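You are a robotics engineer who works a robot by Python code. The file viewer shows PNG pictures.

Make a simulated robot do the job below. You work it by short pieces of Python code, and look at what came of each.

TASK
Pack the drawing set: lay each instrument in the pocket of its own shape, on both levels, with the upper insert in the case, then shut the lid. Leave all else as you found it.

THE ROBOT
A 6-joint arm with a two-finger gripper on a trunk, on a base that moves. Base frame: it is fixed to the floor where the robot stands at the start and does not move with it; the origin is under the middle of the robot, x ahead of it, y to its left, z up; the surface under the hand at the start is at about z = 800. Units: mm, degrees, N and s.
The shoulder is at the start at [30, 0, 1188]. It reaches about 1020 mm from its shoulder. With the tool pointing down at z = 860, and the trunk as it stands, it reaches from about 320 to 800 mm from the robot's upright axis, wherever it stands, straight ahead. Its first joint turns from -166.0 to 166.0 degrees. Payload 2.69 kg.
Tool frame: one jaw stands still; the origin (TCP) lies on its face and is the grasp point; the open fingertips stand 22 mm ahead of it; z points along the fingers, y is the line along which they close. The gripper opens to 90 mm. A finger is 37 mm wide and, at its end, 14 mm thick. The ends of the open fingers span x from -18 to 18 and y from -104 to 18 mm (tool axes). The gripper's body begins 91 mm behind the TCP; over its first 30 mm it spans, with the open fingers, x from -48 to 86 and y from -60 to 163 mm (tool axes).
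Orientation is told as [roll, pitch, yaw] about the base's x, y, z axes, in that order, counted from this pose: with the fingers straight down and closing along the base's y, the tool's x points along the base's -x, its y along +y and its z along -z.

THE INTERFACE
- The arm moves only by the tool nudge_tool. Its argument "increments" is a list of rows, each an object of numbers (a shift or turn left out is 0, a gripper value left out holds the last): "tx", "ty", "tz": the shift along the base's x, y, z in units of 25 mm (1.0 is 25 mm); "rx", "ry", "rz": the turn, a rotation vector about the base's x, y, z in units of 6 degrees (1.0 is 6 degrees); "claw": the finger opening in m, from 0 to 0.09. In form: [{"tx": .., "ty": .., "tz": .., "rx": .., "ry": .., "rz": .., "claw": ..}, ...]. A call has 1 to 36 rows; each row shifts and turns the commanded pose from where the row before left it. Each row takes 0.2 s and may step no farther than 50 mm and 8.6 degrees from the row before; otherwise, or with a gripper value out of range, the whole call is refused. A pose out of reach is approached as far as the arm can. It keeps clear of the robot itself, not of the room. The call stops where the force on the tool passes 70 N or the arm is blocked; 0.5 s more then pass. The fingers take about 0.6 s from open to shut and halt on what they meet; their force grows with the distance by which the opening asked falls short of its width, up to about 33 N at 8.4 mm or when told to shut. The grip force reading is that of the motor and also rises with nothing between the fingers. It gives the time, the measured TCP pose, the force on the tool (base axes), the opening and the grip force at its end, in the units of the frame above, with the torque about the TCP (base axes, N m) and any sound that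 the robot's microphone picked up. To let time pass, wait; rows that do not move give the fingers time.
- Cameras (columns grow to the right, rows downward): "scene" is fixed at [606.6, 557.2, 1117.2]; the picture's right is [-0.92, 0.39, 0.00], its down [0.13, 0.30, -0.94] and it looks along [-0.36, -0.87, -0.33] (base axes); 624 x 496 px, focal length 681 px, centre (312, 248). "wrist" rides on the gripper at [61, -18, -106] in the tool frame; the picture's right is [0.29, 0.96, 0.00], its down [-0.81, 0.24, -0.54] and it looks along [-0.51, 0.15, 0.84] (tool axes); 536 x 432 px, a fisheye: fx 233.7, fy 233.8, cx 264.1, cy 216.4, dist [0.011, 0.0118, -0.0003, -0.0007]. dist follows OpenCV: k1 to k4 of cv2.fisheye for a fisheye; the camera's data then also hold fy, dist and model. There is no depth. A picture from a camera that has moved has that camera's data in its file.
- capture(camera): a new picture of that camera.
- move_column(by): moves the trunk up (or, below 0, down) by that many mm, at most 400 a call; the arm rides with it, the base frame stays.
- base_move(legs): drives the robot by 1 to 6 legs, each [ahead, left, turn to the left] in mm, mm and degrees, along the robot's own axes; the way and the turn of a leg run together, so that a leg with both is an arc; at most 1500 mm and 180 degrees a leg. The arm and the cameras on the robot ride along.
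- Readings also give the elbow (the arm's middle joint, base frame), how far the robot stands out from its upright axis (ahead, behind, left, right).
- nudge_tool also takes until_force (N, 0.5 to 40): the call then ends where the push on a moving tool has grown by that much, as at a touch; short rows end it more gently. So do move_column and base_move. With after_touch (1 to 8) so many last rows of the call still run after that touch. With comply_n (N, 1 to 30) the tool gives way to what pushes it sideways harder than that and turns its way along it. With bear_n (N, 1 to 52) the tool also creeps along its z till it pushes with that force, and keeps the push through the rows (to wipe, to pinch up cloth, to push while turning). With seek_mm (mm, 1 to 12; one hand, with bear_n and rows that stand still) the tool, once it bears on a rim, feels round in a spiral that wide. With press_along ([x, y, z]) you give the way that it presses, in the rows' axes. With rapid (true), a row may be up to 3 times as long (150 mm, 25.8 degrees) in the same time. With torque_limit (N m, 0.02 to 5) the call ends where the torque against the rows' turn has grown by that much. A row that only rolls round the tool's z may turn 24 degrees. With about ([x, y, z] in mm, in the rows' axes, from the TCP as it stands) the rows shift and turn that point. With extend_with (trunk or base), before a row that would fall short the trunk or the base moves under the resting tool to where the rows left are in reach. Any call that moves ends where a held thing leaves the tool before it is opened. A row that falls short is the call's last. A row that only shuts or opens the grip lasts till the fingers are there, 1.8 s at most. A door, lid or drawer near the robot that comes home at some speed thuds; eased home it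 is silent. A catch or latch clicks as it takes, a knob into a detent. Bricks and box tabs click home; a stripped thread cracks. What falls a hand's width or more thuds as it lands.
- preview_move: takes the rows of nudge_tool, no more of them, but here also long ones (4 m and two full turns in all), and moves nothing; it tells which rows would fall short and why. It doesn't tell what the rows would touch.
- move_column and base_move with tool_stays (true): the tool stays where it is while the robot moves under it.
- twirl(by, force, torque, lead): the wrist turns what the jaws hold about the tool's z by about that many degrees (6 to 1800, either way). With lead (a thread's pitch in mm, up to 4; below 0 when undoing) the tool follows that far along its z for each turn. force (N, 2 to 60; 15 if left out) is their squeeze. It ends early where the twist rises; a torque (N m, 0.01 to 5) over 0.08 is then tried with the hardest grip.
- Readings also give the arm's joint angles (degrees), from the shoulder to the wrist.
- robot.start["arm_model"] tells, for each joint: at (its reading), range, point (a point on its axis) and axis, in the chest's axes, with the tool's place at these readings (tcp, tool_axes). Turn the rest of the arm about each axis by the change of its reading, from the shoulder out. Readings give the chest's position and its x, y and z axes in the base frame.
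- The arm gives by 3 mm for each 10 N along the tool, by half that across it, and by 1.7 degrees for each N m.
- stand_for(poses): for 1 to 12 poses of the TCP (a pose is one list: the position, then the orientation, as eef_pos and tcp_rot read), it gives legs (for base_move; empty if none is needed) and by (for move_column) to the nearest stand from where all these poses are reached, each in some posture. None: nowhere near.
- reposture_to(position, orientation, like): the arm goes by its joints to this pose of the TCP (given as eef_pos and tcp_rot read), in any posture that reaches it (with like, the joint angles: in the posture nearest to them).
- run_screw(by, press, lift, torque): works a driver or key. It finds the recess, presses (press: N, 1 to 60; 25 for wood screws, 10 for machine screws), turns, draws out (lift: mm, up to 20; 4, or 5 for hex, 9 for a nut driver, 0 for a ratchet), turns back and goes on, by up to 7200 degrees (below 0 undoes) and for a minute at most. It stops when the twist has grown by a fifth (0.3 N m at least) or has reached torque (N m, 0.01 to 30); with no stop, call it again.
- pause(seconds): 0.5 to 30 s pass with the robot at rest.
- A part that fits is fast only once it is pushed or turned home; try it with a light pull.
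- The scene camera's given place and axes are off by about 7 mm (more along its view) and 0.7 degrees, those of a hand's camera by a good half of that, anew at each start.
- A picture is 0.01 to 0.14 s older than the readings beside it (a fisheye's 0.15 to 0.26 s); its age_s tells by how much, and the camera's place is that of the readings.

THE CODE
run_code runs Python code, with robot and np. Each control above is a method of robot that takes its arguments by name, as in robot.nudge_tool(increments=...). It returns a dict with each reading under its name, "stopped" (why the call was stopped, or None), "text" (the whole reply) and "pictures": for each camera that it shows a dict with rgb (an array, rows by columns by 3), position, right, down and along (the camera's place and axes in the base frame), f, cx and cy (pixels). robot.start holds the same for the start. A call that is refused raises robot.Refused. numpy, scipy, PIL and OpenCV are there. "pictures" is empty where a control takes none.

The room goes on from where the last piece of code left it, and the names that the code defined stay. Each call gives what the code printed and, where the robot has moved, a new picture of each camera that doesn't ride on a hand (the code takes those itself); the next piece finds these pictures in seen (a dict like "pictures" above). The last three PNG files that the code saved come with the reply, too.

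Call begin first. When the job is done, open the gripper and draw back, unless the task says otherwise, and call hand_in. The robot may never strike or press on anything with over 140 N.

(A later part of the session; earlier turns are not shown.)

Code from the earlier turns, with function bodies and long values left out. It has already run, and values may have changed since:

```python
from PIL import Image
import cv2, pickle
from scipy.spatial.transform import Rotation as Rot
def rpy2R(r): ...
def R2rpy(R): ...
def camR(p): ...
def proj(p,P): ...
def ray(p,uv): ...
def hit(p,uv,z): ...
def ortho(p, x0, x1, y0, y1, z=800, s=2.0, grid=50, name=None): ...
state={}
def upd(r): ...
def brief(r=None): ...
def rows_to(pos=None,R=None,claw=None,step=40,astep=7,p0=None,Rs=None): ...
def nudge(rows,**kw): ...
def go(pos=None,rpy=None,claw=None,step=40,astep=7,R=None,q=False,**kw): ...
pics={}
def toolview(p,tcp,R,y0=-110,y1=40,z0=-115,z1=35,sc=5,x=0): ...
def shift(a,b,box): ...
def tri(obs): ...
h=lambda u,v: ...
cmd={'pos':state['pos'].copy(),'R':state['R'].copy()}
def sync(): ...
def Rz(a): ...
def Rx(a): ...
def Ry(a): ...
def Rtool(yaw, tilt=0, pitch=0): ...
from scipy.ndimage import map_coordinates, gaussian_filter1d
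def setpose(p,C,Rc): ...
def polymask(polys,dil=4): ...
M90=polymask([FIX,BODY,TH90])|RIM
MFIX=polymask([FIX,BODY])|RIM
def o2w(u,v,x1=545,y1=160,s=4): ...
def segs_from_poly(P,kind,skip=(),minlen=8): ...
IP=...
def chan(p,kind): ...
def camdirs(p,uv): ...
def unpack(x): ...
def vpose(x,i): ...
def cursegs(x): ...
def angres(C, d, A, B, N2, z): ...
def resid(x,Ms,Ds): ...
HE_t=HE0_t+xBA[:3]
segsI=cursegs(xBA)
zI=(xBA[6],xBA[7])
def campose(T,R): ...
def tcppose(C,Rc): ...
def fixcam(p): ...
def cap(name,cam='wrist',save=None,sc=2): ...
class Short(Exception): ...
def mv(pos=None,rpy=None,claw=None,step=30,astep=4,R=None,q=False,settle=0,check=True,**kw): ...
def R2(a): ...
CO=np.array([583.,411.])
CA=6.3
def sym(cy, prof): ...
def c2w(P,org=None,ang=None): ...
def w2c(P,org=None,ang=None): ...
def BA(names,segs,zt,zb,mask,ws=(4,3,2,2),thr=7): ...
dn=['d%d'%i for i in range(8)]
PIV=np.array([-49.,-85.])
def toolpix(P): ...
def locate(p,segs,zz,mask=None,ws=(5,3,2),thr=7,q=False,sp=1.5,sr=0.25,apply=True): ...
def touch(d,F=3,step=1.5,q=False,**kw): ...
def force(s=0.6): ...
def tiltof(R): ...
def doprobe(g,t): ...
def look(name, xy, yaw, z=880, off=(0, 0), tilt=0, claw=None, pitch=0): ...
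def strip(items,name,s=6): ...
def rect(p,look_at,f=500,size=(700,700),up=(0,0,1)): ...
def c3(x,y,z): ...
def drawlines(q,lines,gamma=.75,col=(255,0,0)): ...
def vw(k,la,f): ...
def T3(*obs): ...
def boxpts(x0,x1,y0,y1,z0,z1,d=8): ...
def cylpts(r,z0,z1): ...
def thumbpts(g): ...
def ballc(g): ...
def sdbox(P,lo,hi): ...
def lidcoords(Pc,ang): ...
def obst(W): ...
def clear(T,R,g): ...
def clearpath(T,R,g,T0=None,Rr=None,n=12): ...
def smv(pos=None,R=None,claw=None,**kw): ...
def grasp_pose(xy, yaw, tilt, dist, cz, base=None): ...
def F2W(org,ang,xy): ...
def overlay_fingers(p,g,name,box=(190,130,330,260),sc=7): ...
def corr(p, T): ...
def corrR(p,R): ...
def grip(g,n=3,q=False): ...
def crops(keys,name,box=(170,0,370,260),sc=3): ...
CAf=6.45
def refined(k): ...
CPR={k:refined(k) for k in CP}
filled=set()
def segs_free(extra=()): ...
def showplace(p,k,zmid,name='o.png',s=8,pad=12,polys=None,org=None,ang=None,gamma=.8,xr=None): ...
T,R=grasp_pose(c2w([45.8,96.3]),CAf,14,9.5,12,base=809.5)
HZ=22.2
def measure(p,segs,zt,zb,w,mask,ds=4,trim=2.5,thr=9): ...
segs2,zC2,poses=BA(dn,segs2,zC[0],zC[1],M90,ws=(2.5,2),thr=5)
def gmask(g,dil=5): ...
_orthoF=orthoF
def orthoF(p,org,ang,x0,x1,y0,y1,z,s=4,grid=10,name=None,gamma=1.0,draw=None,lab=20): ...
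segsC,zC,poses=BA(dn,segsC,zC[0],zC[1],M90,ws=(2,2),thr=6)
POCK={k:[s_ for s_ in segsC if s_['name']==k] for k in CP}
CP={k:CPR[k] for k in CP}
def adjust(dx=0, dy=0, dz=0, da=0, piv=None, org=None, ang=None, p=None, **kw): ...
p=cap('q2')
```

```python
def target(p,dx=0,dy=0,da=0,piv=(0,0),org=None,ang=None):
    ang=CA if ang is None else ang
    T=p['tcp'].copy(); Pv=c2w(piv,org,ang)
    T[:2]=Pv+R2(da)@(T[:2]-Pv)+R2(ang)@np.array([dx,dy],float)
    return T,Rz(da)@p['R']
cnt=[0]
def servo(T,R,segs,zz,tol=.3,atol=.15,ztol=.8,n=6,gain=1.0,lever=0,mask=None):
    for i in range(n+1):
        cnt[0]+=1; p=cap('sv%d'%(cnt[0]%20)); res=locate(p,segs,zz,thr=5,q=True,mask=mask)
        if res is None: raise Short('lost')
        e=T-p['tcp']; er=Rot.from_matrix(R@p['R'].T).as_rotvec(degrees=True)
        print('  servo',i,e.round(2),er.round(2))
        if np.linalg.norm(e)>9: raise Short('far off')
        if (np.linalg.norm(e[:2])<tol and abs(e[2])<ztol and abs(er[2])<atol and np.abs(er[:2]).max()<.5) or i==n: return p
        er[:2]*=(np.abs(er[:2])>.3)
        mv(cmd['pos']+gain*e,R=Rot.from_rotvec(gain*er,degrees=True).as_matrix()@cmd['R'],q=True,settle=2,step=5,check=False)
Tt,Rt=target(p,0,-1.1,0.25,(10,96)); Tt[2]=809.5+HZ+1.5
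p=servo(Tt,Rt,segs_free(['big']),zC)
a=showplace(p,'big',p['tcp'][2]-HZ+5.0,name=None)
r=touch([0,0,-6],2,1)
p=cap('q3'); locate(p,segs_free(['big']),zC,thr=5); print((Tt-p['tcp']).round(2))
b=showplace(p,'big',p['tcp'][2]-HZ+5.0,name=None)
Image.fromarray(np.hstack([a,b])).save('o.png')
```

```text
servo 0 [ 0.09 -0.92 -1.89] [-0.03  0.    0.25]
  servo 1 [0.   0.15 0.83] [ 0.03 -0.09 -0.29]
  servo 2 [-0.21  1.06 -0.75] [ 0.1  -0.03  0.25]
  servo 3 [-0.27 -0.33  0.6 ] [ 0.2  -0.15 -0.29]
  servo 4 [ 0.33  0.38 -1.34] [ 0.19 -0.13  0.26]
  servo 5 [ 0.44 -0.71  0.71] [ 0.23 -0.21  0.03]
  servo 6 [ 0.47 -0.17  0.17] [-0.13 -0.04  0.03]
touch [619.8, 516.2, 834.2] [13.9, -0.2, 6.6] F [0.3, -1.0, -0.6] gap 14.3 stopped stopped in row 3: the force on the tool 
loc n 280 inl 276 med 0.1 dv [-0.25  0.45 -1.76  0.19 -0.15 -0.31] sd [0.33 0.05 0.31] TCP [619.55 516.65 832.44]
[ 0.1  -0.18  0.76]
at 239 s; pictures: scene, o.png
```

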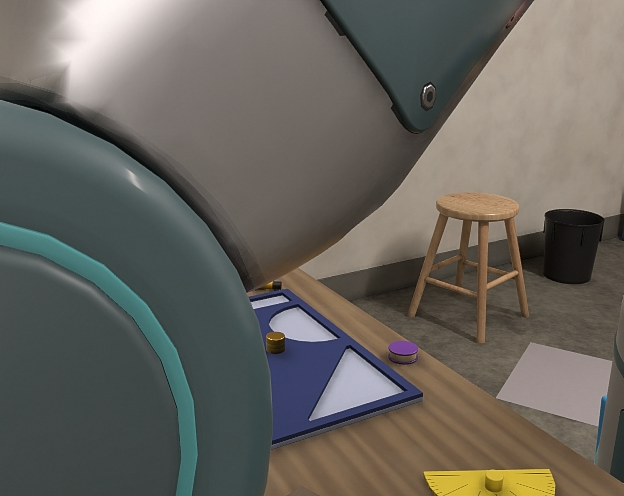

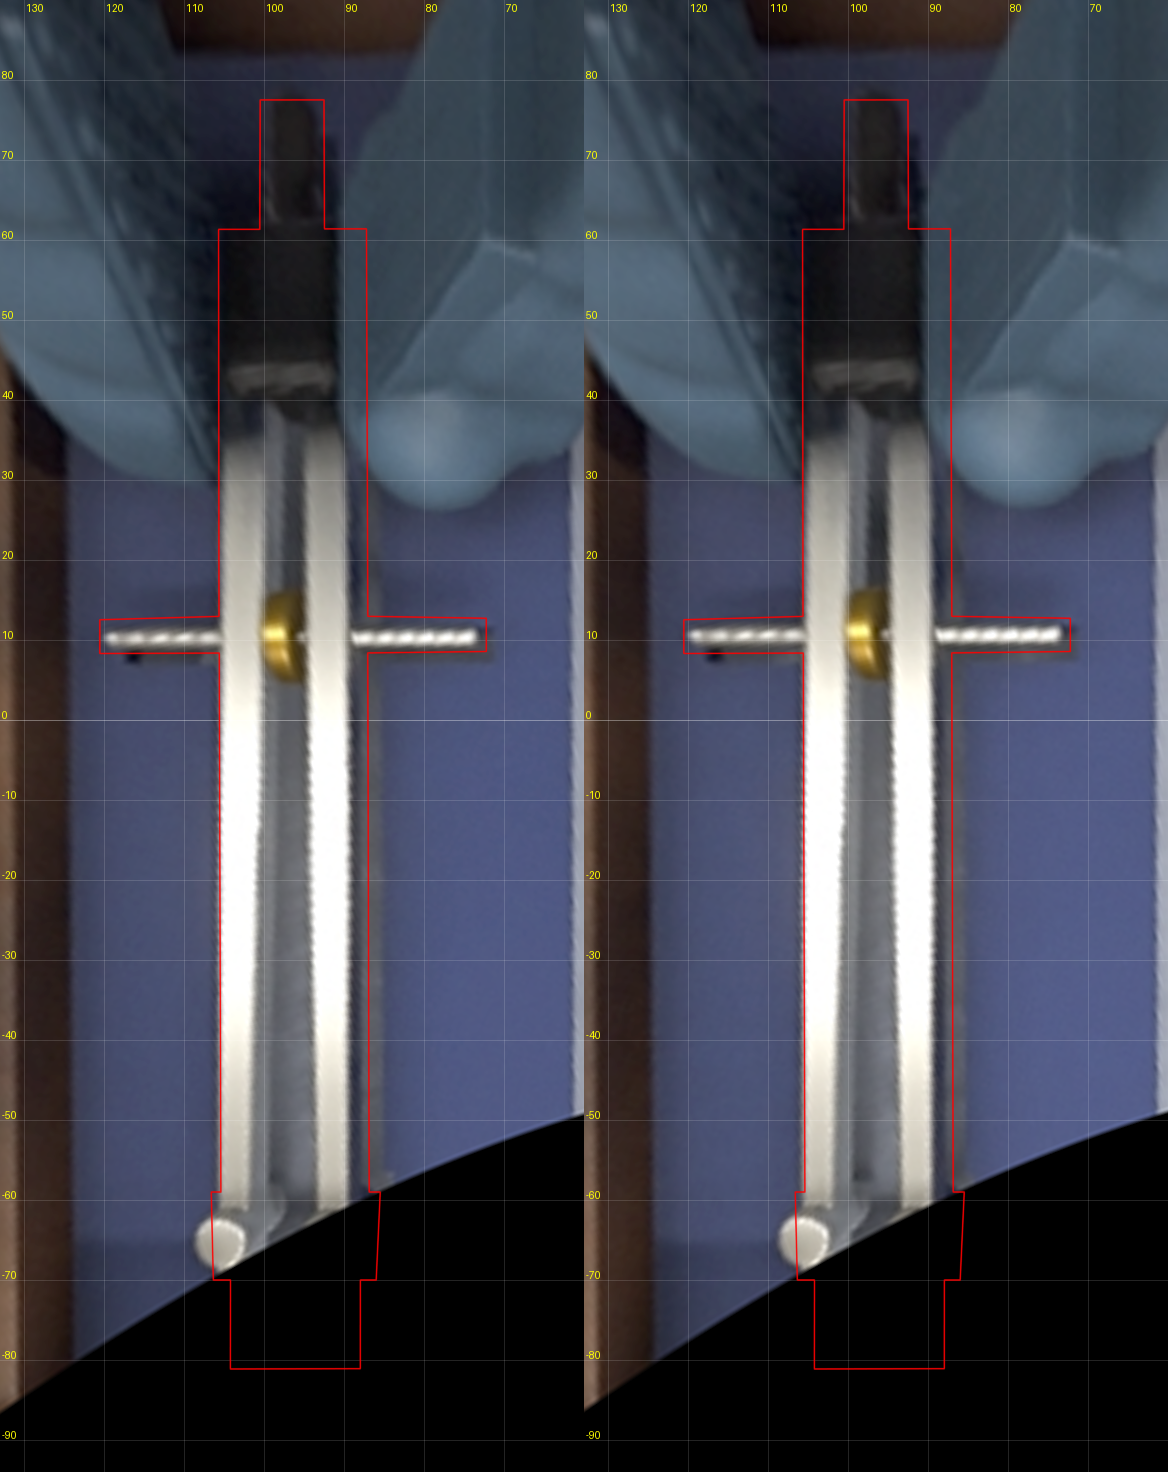

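```python
F0,T0=force(0.8); print(F0,T0)
for i in range(3):
    mv(cmd['pos']+[0,0,-0.8],q=True,check=False); F,Tq=force(0.6)
    p=cap('q4'); locate(p,segs_free(['big']),zC,thr=5,q=True); print(F,Tq,(Tt-p['tcp']).round(2),p['tcp'][2].round(2))
    if F[2]-F0[2]>1.5: break
showplace(p,'big',p['tcp'][2]-HZ+5.0);
```

```text
[ 0.9  0.  -0.8] [-0.03 -0.04 -0.03]
[0.7 0.5 0.7] [0.05 0.02 0.04] [-0.08  0.25  0.97] 832.23
[-1.4 -0.8  4.2] [0.04 0.06 0.01] [-0.05  0.17  0.98] 832.22
at 242 s; pictures: scene, o.png
```

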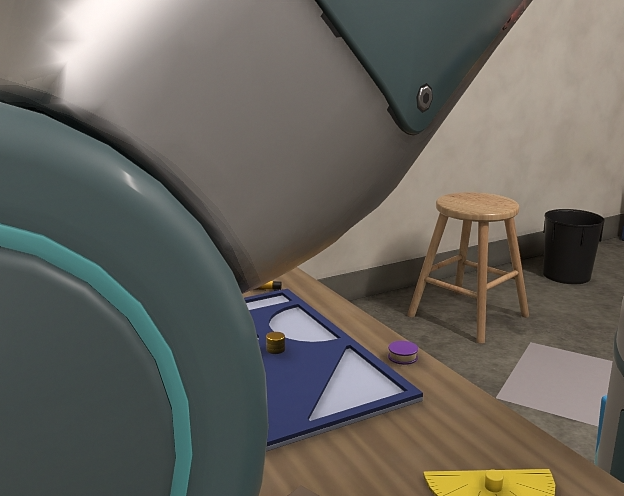

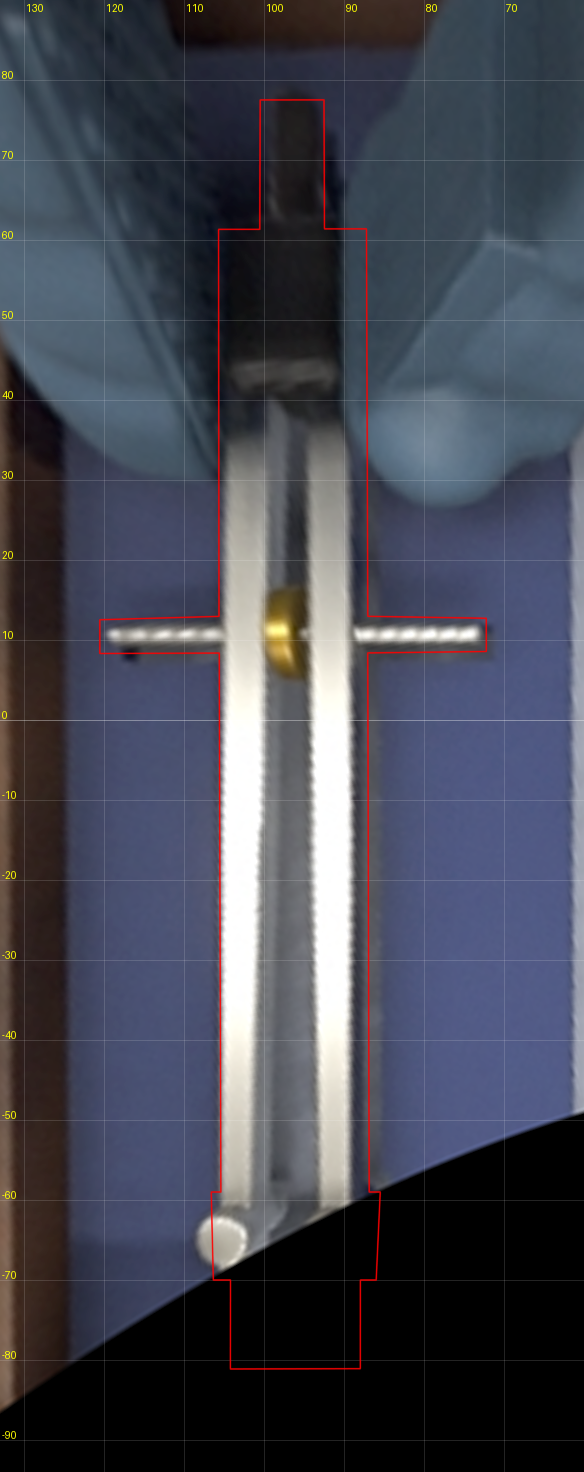

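```python
mv(cmd['pos']+[0,0,1.0],q=True,check=False)
grip(14,1); grip(18.5,2); cap('q5')
mv(cmd['pos']+[0,0,14],step=4,q=True,check=False)
mv(cmd['pos']+[0,0,25],q=True)
def inspect(k,at=None,z=880,claw=60,zmid=810.5,name='o.png',dy=0,**kw):
    P=CPR[k]; c=(P.min(0)+P.max(0))/2 if at is None else np.array(at,float)
    R=Rtool(CAf); cc=R@HE_t; xy=c2w(c+[-15,dy])
    T=np.array([xy[0]-cc[0],xy[1]-cc[1],z]); smv(T,R,claw=claw,settle=2,q=True)
    p=cap('i_'+k); locate(p,segs_free([k]),zC,thr=5); return p,showplace(p,k,zmid,name=name,**kw)
p,_=inspect('big',z=885)
crops(['q4','q5'],'w.png')
```

```text
grip: gap 13.2 force 0.1 F [-1.0, -3.1, 10.2] pos [621.2, 515.9, 835.1] None
grip: gap 17.9 force 0.0 F [-0.8, 0.2, -0.5] pos [622.2, 516.1, 836.2] None
loc n 501 inl 495 med 0.08 dv [-0.62  1.21 -0.63  0.08 -0.15 -0.17] sd [0.35 0.07 0.34] TCP [614.78 532.41 883.17]
at 249 s; pictures: scene, o.png, w.png
```

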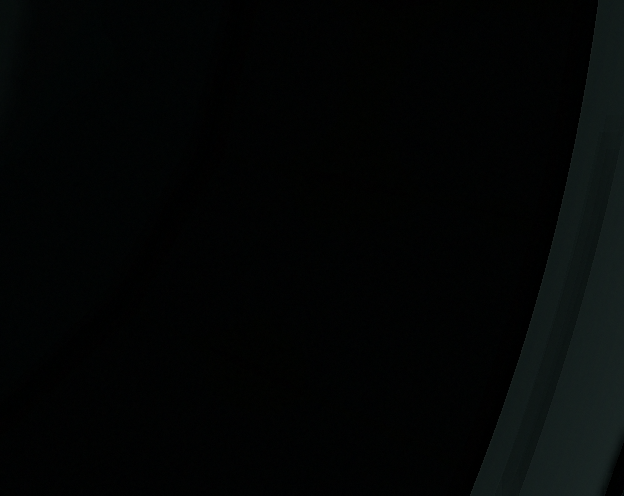

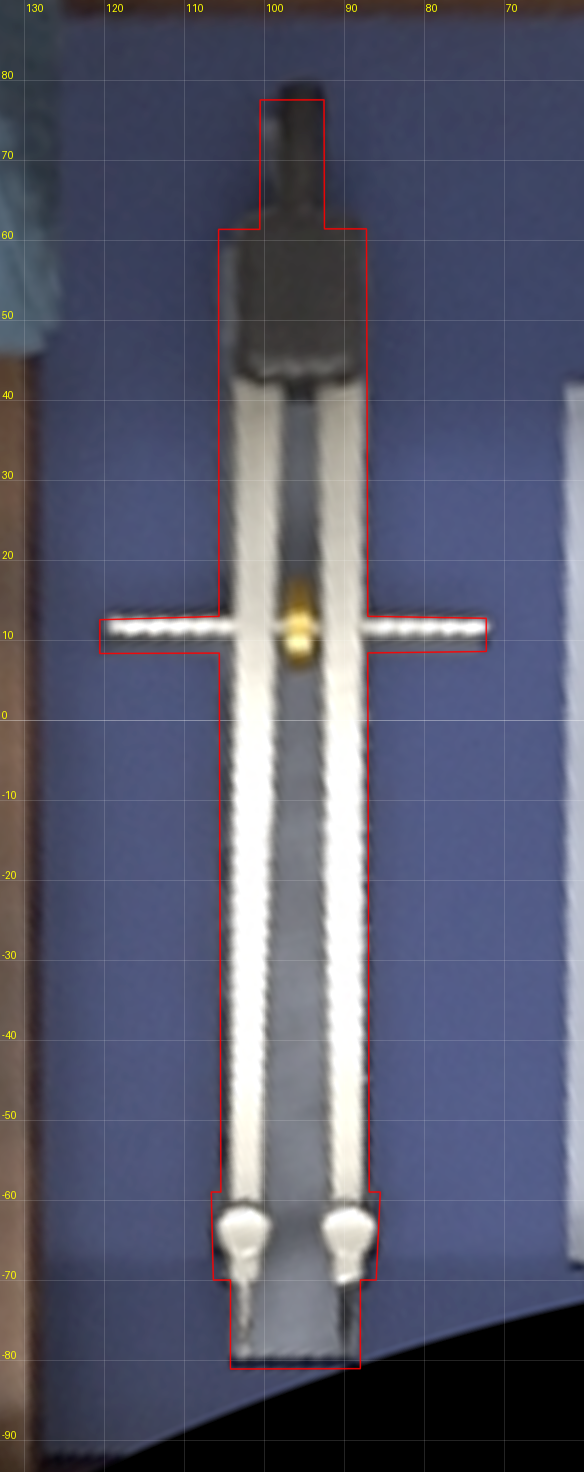

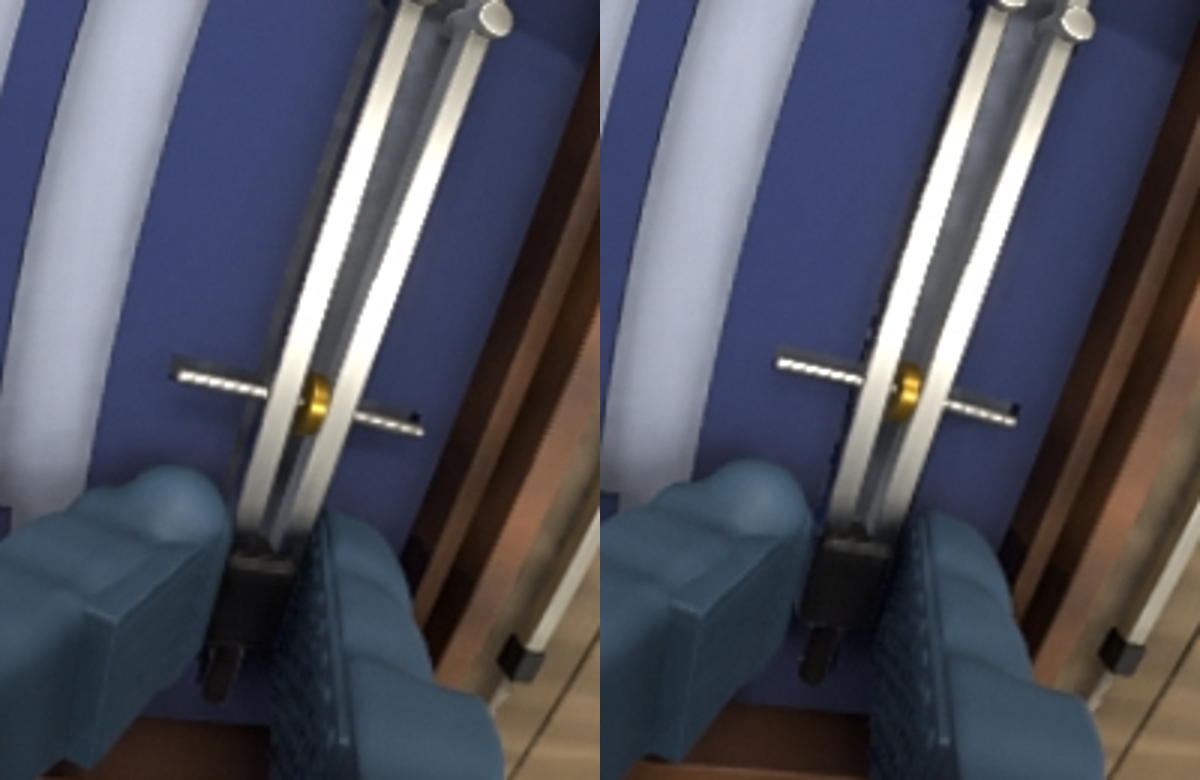

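```python
locate(pics['q5'],segs_free(['big']),zC,thr=5)
smv(cmd['pos']+np.r_[R2(CA)@[30,-150],0],settle=2,q=True); p2=cap('i2'); locate(p2,segs_free(['big']),zC,thr=5)
for q_ in (pics['i_big'],pics['q5'],p2): print(w2c(q_['position']).round(0),q_['position'][2].round(0))
Image.fromarray(np.hstack([showplace(q_,'big',810.5,name=None,s=7) for q_ in (pics['i_big'],pics['q5'],p2)])).save('o.png')
```

```text
loc n 293 inl 289 med 0.08 dv [-1.12 -0.24 -0.65  0.16 -0.25 -0.21] sd [0.35 0.05 0.31] TCP [621.08 515.86 835.55]
Traceback (most recent call last):
  File "code38", line 3, in <module>
    smv(cmd['pos']+np.r_[R2(CA)@[30,-150],0],settle=2,q=True); p2=cap('i2'); locate(p2,segs_free(['big']),zC,thr=5)
    ~~~^^^^^^^^^^^^^^^^^^^^^^^^^^^^^^^^^^^^^^^^^^^^^^^^^^^^^^
  File "code29", line 44, in smv
    if (b and min(b.values())<8) or (f and min(f.values())<3): raise Short('clearance %s %s'%(b,f))
                                                               ^^^^^^^^^^^^^^^^^^^^^^^^^^^^^^^^^^^^
Short: clearance {'lid': 7.7} {'lid': 10.2}
at 249 s; pictures: none, as the robot has not moved
```

```python
smv(cmd['pos']+np.r_[R2(CA)@[0,-150],0],settle=2,q=True); p2=cap('i2'); locate(p2,segs_free(['big']),zC,thr=5)
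for q_ in (pics['i_big'],pics['q5'],p2): print(w2c(q_['position']).round(0),q_['position'][2].round(0))
Image.fromarray(np.hstack([showplace(q_,'big',810.5,name=None,s=7) for q_ in (pics['i_big'],pics['q5'],p2)])).save('o.png')
```

```text
loc n 670 inl 665 med 0.07 dv [-1.03 -1.45 -2.19  0.04 -0.2  -0.32] sd [0.12 0.08 0.08] TCP [633.47 381.85 882.21]
[-18.  98.] 989.0
[-13.  57.] 934.0
[-16. -53.] 988.0
at 250 s; pictures: scene, o.png
```

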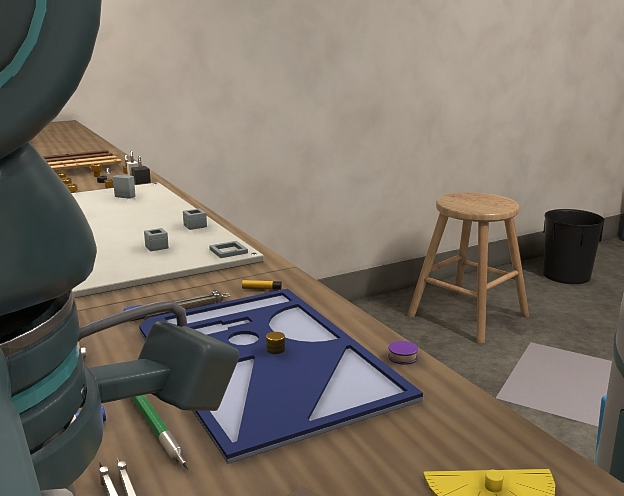

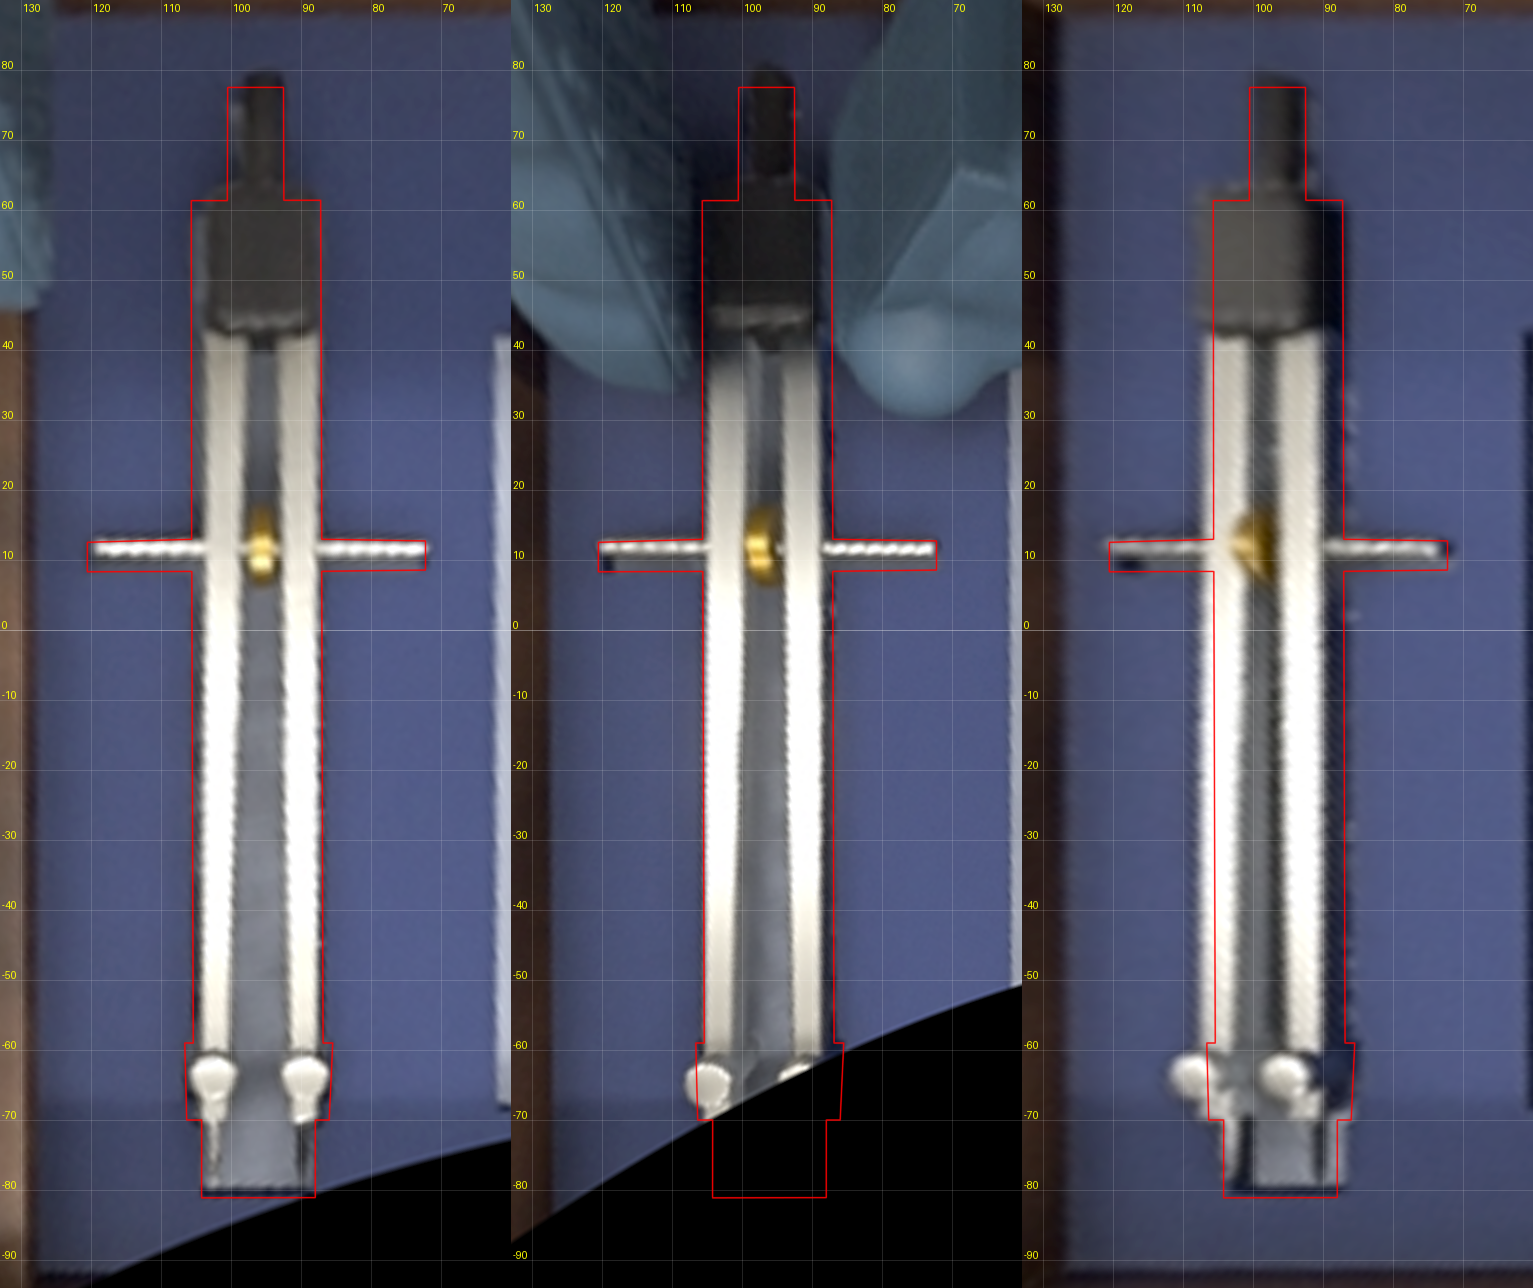

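```python
filled.add('big')
def lineX(s1,s2):
    A=np.array([s1['b']-s1['a'],-(s2['b']-s2['a'])]).T; t=np.linalg.solve(A,s2['a']-s1['a']); return s1['a']+t[0]*(s1['b']-s1['a'])
out=[s_ for s_ in segsI if s_['kind']=='outer']
cs=[lineX(out[4],out[0]),lineX(out[0],out[2]),lineX(out[2],out[3]),lineX(out[3],out[4])]
IO=np.mean(cs,0); d=(cs[0]-cs[1]+cs[3]-cs[2]); IA=np.degrees(np.arctan2(d[1],d[0]))-90
print(IO,IA,[w2c(c,IO,IA).round(2) for c in cs])
nm=['outer']*5
for k,P in IP.items():
    if k!='outer': nm+=[k]*len(segs_from_poly([o2w(*q_) for q_ in P],'pocket'))
nm+=['prot']
segsIL=[dict(a=w2c(s_['a'],IO,IA),b=w2c(s_['b'],IO,IA),n=s_['n']@R2(IA),kind=s_['kind'],name=n_) for s_,n_ in zip(segsI,nm)]
for s_ in segsIL: print(s_['name'],s_['a'].round(1),s_['b'].round(1))
def segsIat(org,ang,skip=()):
    return [dict(s_,a=c2w(s_['a'],org,ang),b=c2w(s_['b'],org,ang),n=R2(ang)@s_['n']) for s_ in segsIL if s_['name'] not in skip]
print('knob',w2c(F2W((421,8),5,(-2.5,1)),IO,IA))
a=orthoF(pics['c11'],IO,IA,-95,20,-100,70,zI[0],8,lab=10,grid=5)
orthoF(pics['c9'],IO,IA,-95,40,-110,70,zI[0],8,lab=10,grid=5,name='o2.png')
Image.fromarray(a).save('o.png')
```

```text
[430.38701839   9.92739675] 5.594297607322474 [array([ 88.67, 128.97]), array([  88.56, -128.98]), array([ -88.56, -128.91]), array([-88.67, 128.92])]
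outer [ 88.7 128.2] [  88.6 -115.6]
outer [  87.7 -115.2] [  73.  -129.9]
outer [  73.3 -129. ] [ -90.  -128.9]
outer [ -88.6 -130.3] [-88.7 128.3]
outer [-88.1 128.9] [ 87.5 129. ]
tri30 [ 79.4 116.5] [79.3 -1.1]
tri30 [78.6 -1. ] [10.9 -0.9]
tri30 [10.7  2.4] [ 75.7 116.1]
tri45 [ 14.7 115. ] [-76.2  24.1]
tri45 [-79.3  24.1] [-79.3 119.1]
tri45 [-79.2 119.6] [ 14.6 119.6]
eraser [ 78.3 -23.1] [ 78.1 -45.5]
eraser [ 77.8 -45.1] [ 33.6 -45.1]
eraser [ 34.2 -45.4] [ 34.3 -23.1]
eraser [ 33.5 -23.3] [ 77.5 -23.3]
sand [ 80.3 -62.5] [ 80.1 -87.4]
sand [ 80.  -86.4] [  9.7 -86.3]
sand [  9.4 -81.4] [-18.5 -81.2]
sand [-18.2 -82. ] [-18.5 -67.5]
sand [-18.3 -67.6] [  9.3 -67.6]
sand [  9.6 -62.6] [ 79.7 -62.6]
ruler [ 60.  -96.5] [  60.  -122.8]
ruler [  59.7 -121.5] [ -79.4 -121.4]
ruler [ -78.2 -122.3] [-78.2 -95.9]
ruler [-79.4 -95.8] [ 59.7 -95.8]
prot [-79.2   6.3] [-79.3 -84.8]
knob [-12.01969233   0.02274278]
at 250 s; pictures: o2.png, o.png
```

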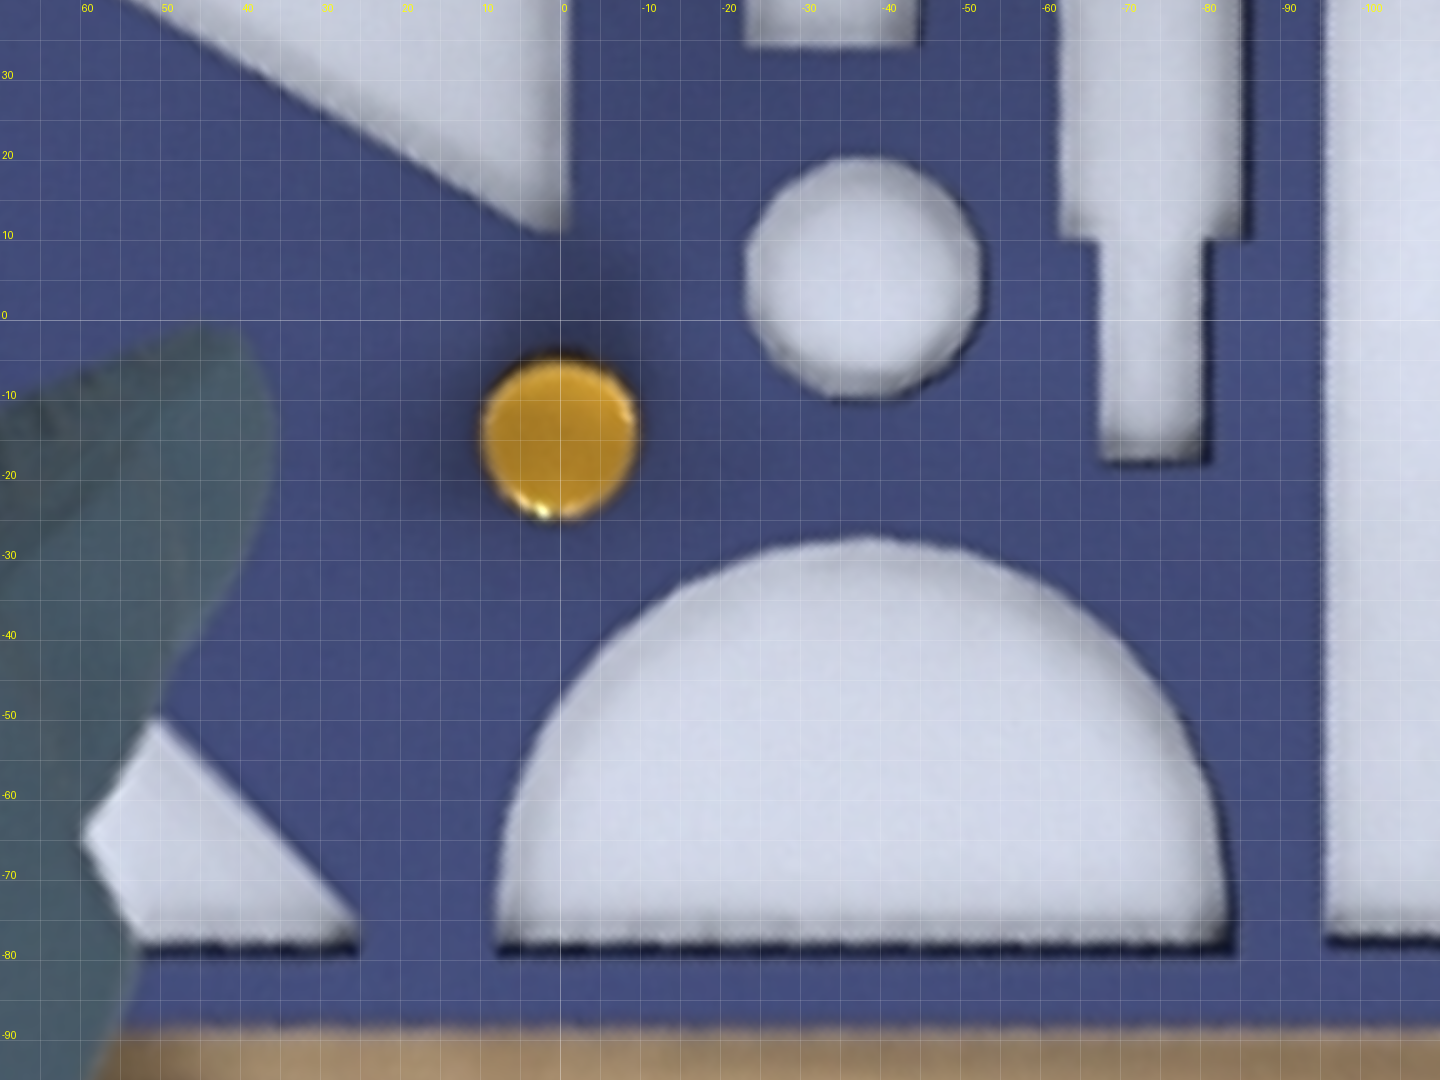

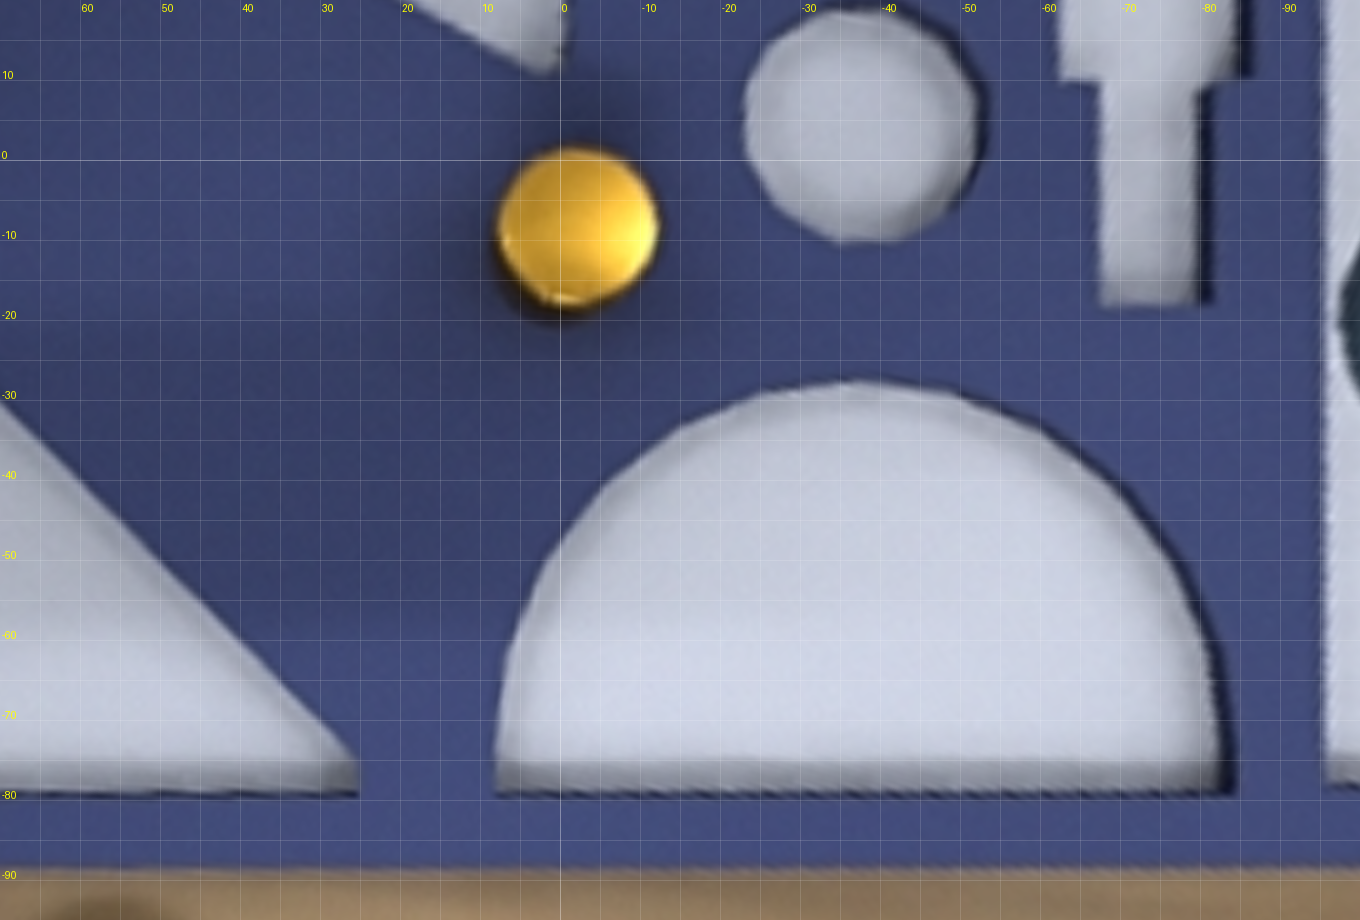

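```python
def servo(T,R,segs,zz,tol=.3,atol=.15,ztol=.8,n=6,gain=.65,mask=None,v=False):
    for i in range(n+1):
        cnt[0]+=1; p=cap('sv%d'%(cnt[0]%20)); res=locate(p,segs,zz,thr=5,q=True,mask=mask)
        if res is None: raise Short('lost')
        e=T-p['tcp']; er=Rot.from_matrix(R@p['R'].T).as_rotvec(degrees=True)
        done=(np.linalg.norm(e[:2])<tol and abs(e[2])<ztol and abs(er[2])<atol and np.abs(er[:2]).max()<.5) or i==n
        if v or done: print('  servo',i,e.round(2),er.round(2))
        if np.linalg.norm(e)>14: raise Short('far off %s'%e)
        if done: return p
        er[:2]*=(np.abs(er[:2])>.3); g_=1.0 if np.linalg.norm(e)>2.5 else gain
        mv(cmd['pos']+g_*e,R=Rot.from_rotvec(gain*er,degrees=True).as_matrix()@cmd['R'],q=True,settle=2,step=5,check=False)
smv([540,300,915],Rtool(30),claw=28,q=True)
KN=c2w([-12,0],IO,IA)
T,R=grasp_pose(KN,IA+90,6,9+1.6+2,22,base=zI[0])
smv(np.r_[T[:2],900],R,q=True)
smv(T,q=True,settle=2)
p=servo(T,R,segsIat(IO,IA),zI,tol=.6,atol=.3)
T2=T-[0,0,19]
mv(corr(p,T2),step=6,q=True,settle=1)
r=touch([0,0,-6],2.5,1)
p=cap('k1',save='w.png'); locate(p,segsIat(IO,IA),zI,thr=5)
```

```text
servo 3 [-0.54  0.25 -0.78] [-0.31  0.13 -0.1 ]
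touch [409.1, 9.5, 829.7] [5.9, -0.2, 95.7] F [0.8, 0.0, 1.7] gap 27.5 stopped stopped in row 4: the force on the tool 
loc n 386 inl 379 med 0.08 dv [-0.37 -2.32 -0.51  0.04 -0.02 -0.01] sd [0.08 0.04 0.04] TCP [408.73   7.18 829.19]
at 262 s; pictures: scene, w.png
```

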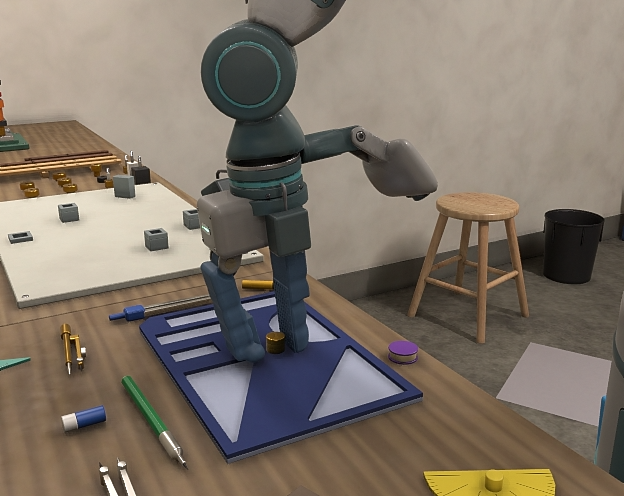

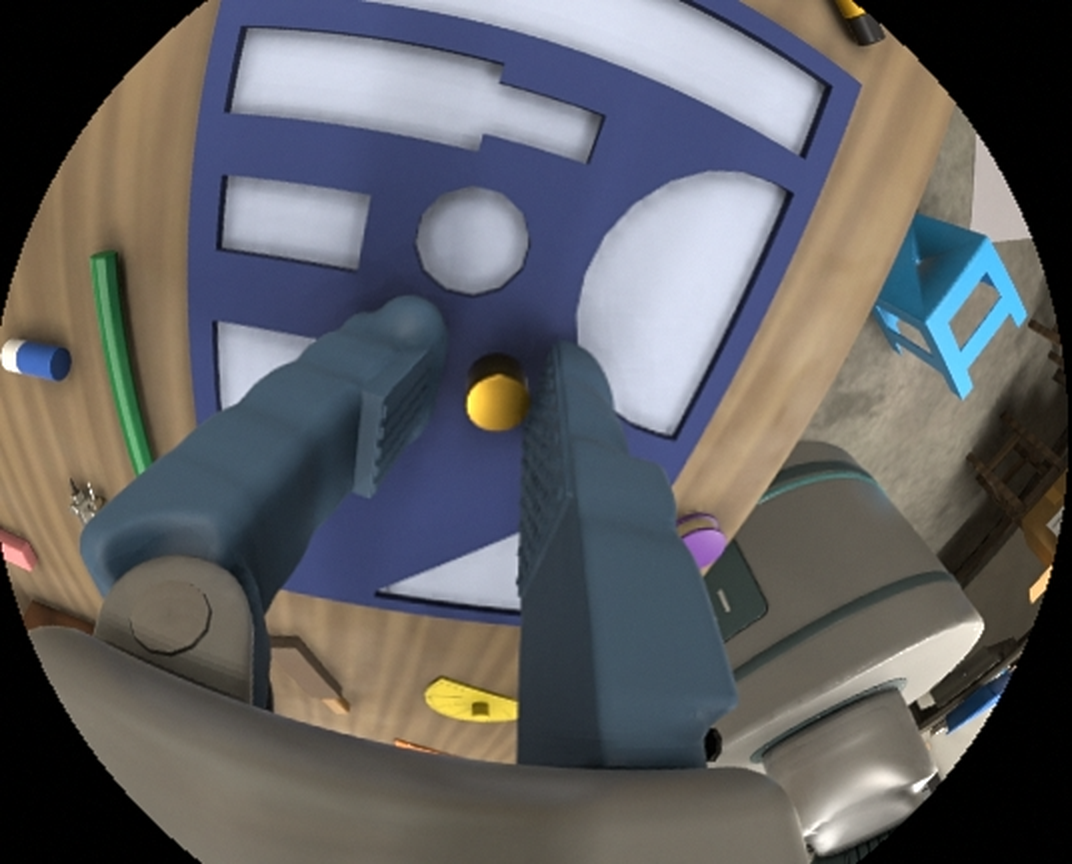

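```python
mv(cmd['pos']+[0,0,0.6],q=True,check=False)
grip(15,2); grip(8,3)
def inhand(p,ref):
    # pose of the tool against the insert map, free of the readings
    q=dict(p); q['tcp0']=ref['tcp'].copy(); q['R0']=ref['R'].copy()
    locate(q,segsIat(IO,IA),zI,thr=5,ws=(8,5,3,2),sp=20,sr=5,q=True)
    Rrel=p['R']@q['R'].T
    print('tool vs insert',(q['tcp']-ref['tcp']).round(2),Rot.from_matrix(q['R']@ref['R'].T).as_rotvec(degrees=True).round(2),'insert tilt in world',Rot.from_matrix(Rrel).as_rotvec(degrees=True).round(2))
    return q
k2=inhand(cap('k2'),pics['k1'])
mv(cmd['pos']+[0,0,8],step=2,settle=2)
k3=inhand(cap('k3'),pics['k1'])
print(force(1.5))
k4=inhand(cap('k4'),pics['k1'])
```

```text
grip: gap 17.5 force 9.2 F [0.2, 0.2, 0.0] pos [408.2, 8.3, 829.6] None
grip: gap 16.6 force 32.7 F [-0.9, -0.5, -0.7] pos [408.1, 9.0, 830.9] None
tool vs insert [ 1.91  1.64 -0.07] [-0.12  0.73 -0.1 ] insert tilt in world [-0.01 -0.72  0.11]
t 265.9 pos [408.4, 9.2, 838.6] rot [5.8, -0.1, 95.7] err [-1.1 -0.5  0.3] [ 0.1 -0.2 -0. ] F [0.8, 0.4, -1.8] gap 16.6 grip 32.3 J [-4.6, 41.0, -118.6] stopped None 
tool vs insert [ 1.92  1.65 -0.05] [-0.12  0.73 -0.1 ] insert tilt in world [-0.   -0.82  0.11]
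(array([-0.3,  0.3, -1.8]), array([-0.02,  0.  ,  0.03]))
tool vs insert [ 1.92  1.65 -0.05] [-0.13  0.72 -0.11] insert tilt in world [ 0.   -0.81  0.11]
at 267 s; pictures: scene
```

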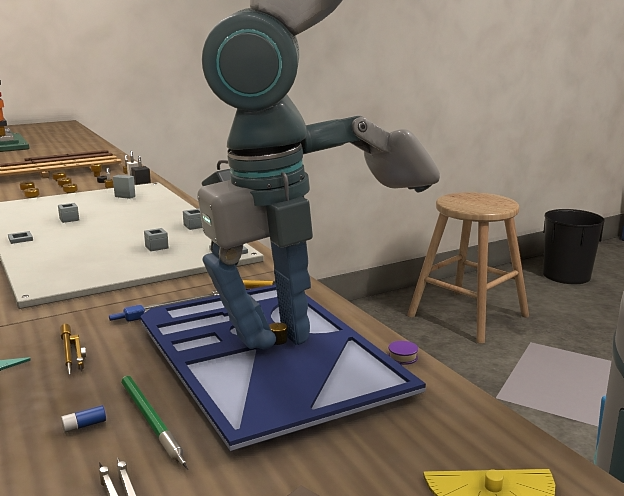

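```python
mv(cmd['pos']+[-5,28,0],step=6,q=True)
r=touch([0,0,-12],2.5,1.5)
grip(27,2)
mv(cmd['pos']+[-1.5,0,25],step=8,q=True,settle=2)
IO1=IO+np.array([-5-1.9,28-1.6]); IA1=IA+0.1
p=cap('k5'); q_=dict(p); locate(q_,segsIat(IO1,IA1),zI,thr=5,ws=(8,5,3,2),sp=4,sr=.4)
def rebase(org,ang,q_):
    # move a frame so that the located pose agrees with the reading
    da=Rot.from_matrix(q_['R0']@q_['R'].T).as_rotvec(degrees=True)[2]
    return q_['tcp0'][:2]+R2(da)@(np.array(org)-q_['tcp'][:2]),ang+da
IO1,IA1=rebase(IO1,IA1,q_); print(IO1,IA1)
# dividers: head centre and direction from picture e1
xy=F2W((488,-132),5,(41-4,-3.4)); yawD=5-0.4
T,R=grasp_pose(xy,yawD,14,8+1.8+1.7,18)
smv(cmd['pos']+[0,0,40],q=True,claw=22)
smv(np.r_[T[:2],895],R,q=True)
smv(T,settle=2)
p=cap('p1',save='w.png')
orthoF(p,(488,-132),5,-75,75,-30,25,806,8,name='o.png',gamma=.85,lab=10);
```

```text
touch [402.2, 36.3, 831.3] [5.8, -0.1, 95.7] F [-0.3, 1.0, -1.7] gap 16.6 stopped stopped in row 8: the force on the tool 
grip: gap 26.9 force 0.0 F [-0.1, 0.0, -0.3] pos [402.6, 36.8, 831.0] None
loc n 412 inl 405 med 0.08 dv [-0.88 -2.06 -0.28  0.05 -0.07 -0.08] sd [0.13 0.05 0.04] TCP [401.42  35.84 855.22]
[424.36198139  38.42038651] 5.7772153457849145
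t 280.2 pos [523.0, -127.5, 837.3] rot [14.1, 0.0, 4.2] err [-1.7 -1.5 -1.6] [ 0.1  0.  -0.4] F [0.0, 0.5, 0.4] gap 21.9 grip 0.1 J [11.5, 65.0, -47.9] stopped None
at 280 s; pictures: scene, w.png, o.png
```

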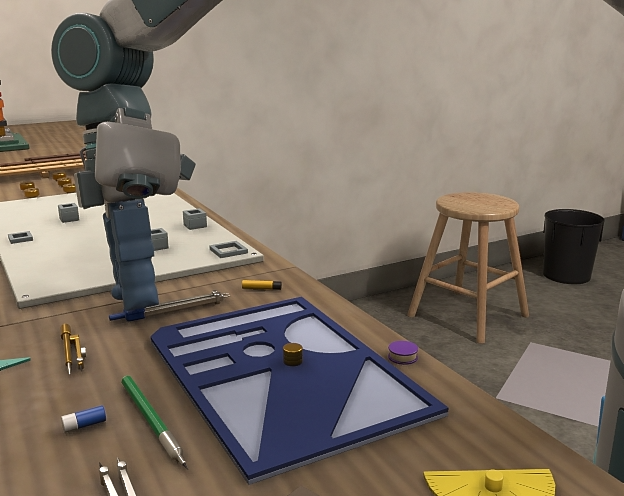

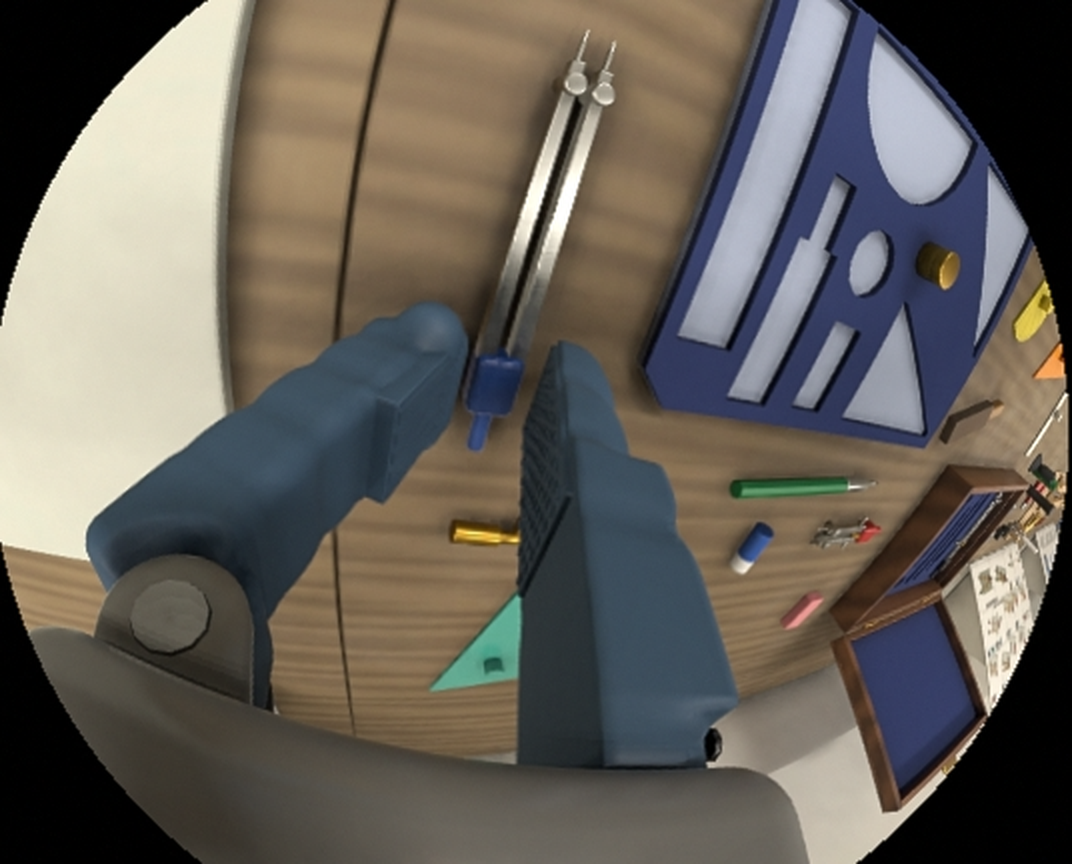

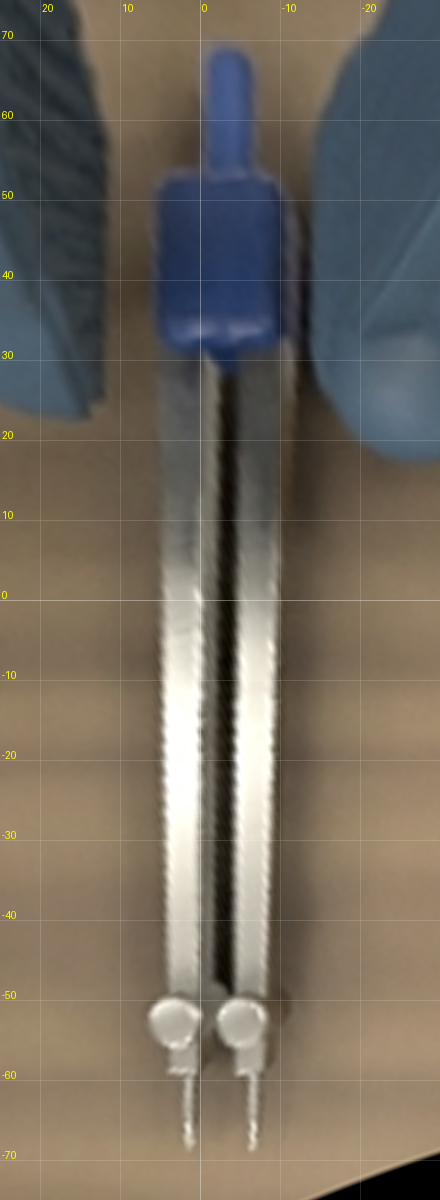

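```python
def down_to(p,xy,yaw,tilt,dist,pre=7,base=None):
    T,R=grasp_pose(xy,yaw,tilt,dist,pre,base)
    mv(corr(p,T),R=corrR(p,R),settle=1,step=8,q=True)
    r=touch([0,0,-pre-3],2.5,1.5)
    return cap('p2')
p2=down_to(p,F2W((488,-132),5,(42-5,-3.5)),4.5,14,8+1.8+1.5)
mv(cmd['pos']+[0,0,0.5],q=True,check=False)
grip(13,2); grip(8,2); cap('p3')
mv(cmd['pos']+[0,0,15],step=5,settle=2); cap('p4')
crops(['p2','p3','p4'],'w.png')
```

```text
touch [525.9, -125.2, 822.7] [14.1, 0.0, 4.2] F [-0.1, 0.4, 0.3] gap 21.9 stopped stopped in row 6: the force on the tool 
grip: gap 14.7 force 7.6 F [1.0, -0.8, 1.7] pos [526.1, -124.8, 822.8] None
grip: gap 14.3 force 22.3 F [-0.8, -0.2, 1.1] pos [526.1, -124.4, 822.8] None
t 286.1 pos [525.7, -125.3, 838.9] rot [13.7, -0.1, 4.7] err [-0.7 -0.5  0.7] [-0.2 -0.1 -0.2] F [-0.1, -0.8, -1.3] gap 14.3 grip 22.0 J [11.4, 64.8, -48.0] stopped None
at 286 s; pictures: scene, w.png
```

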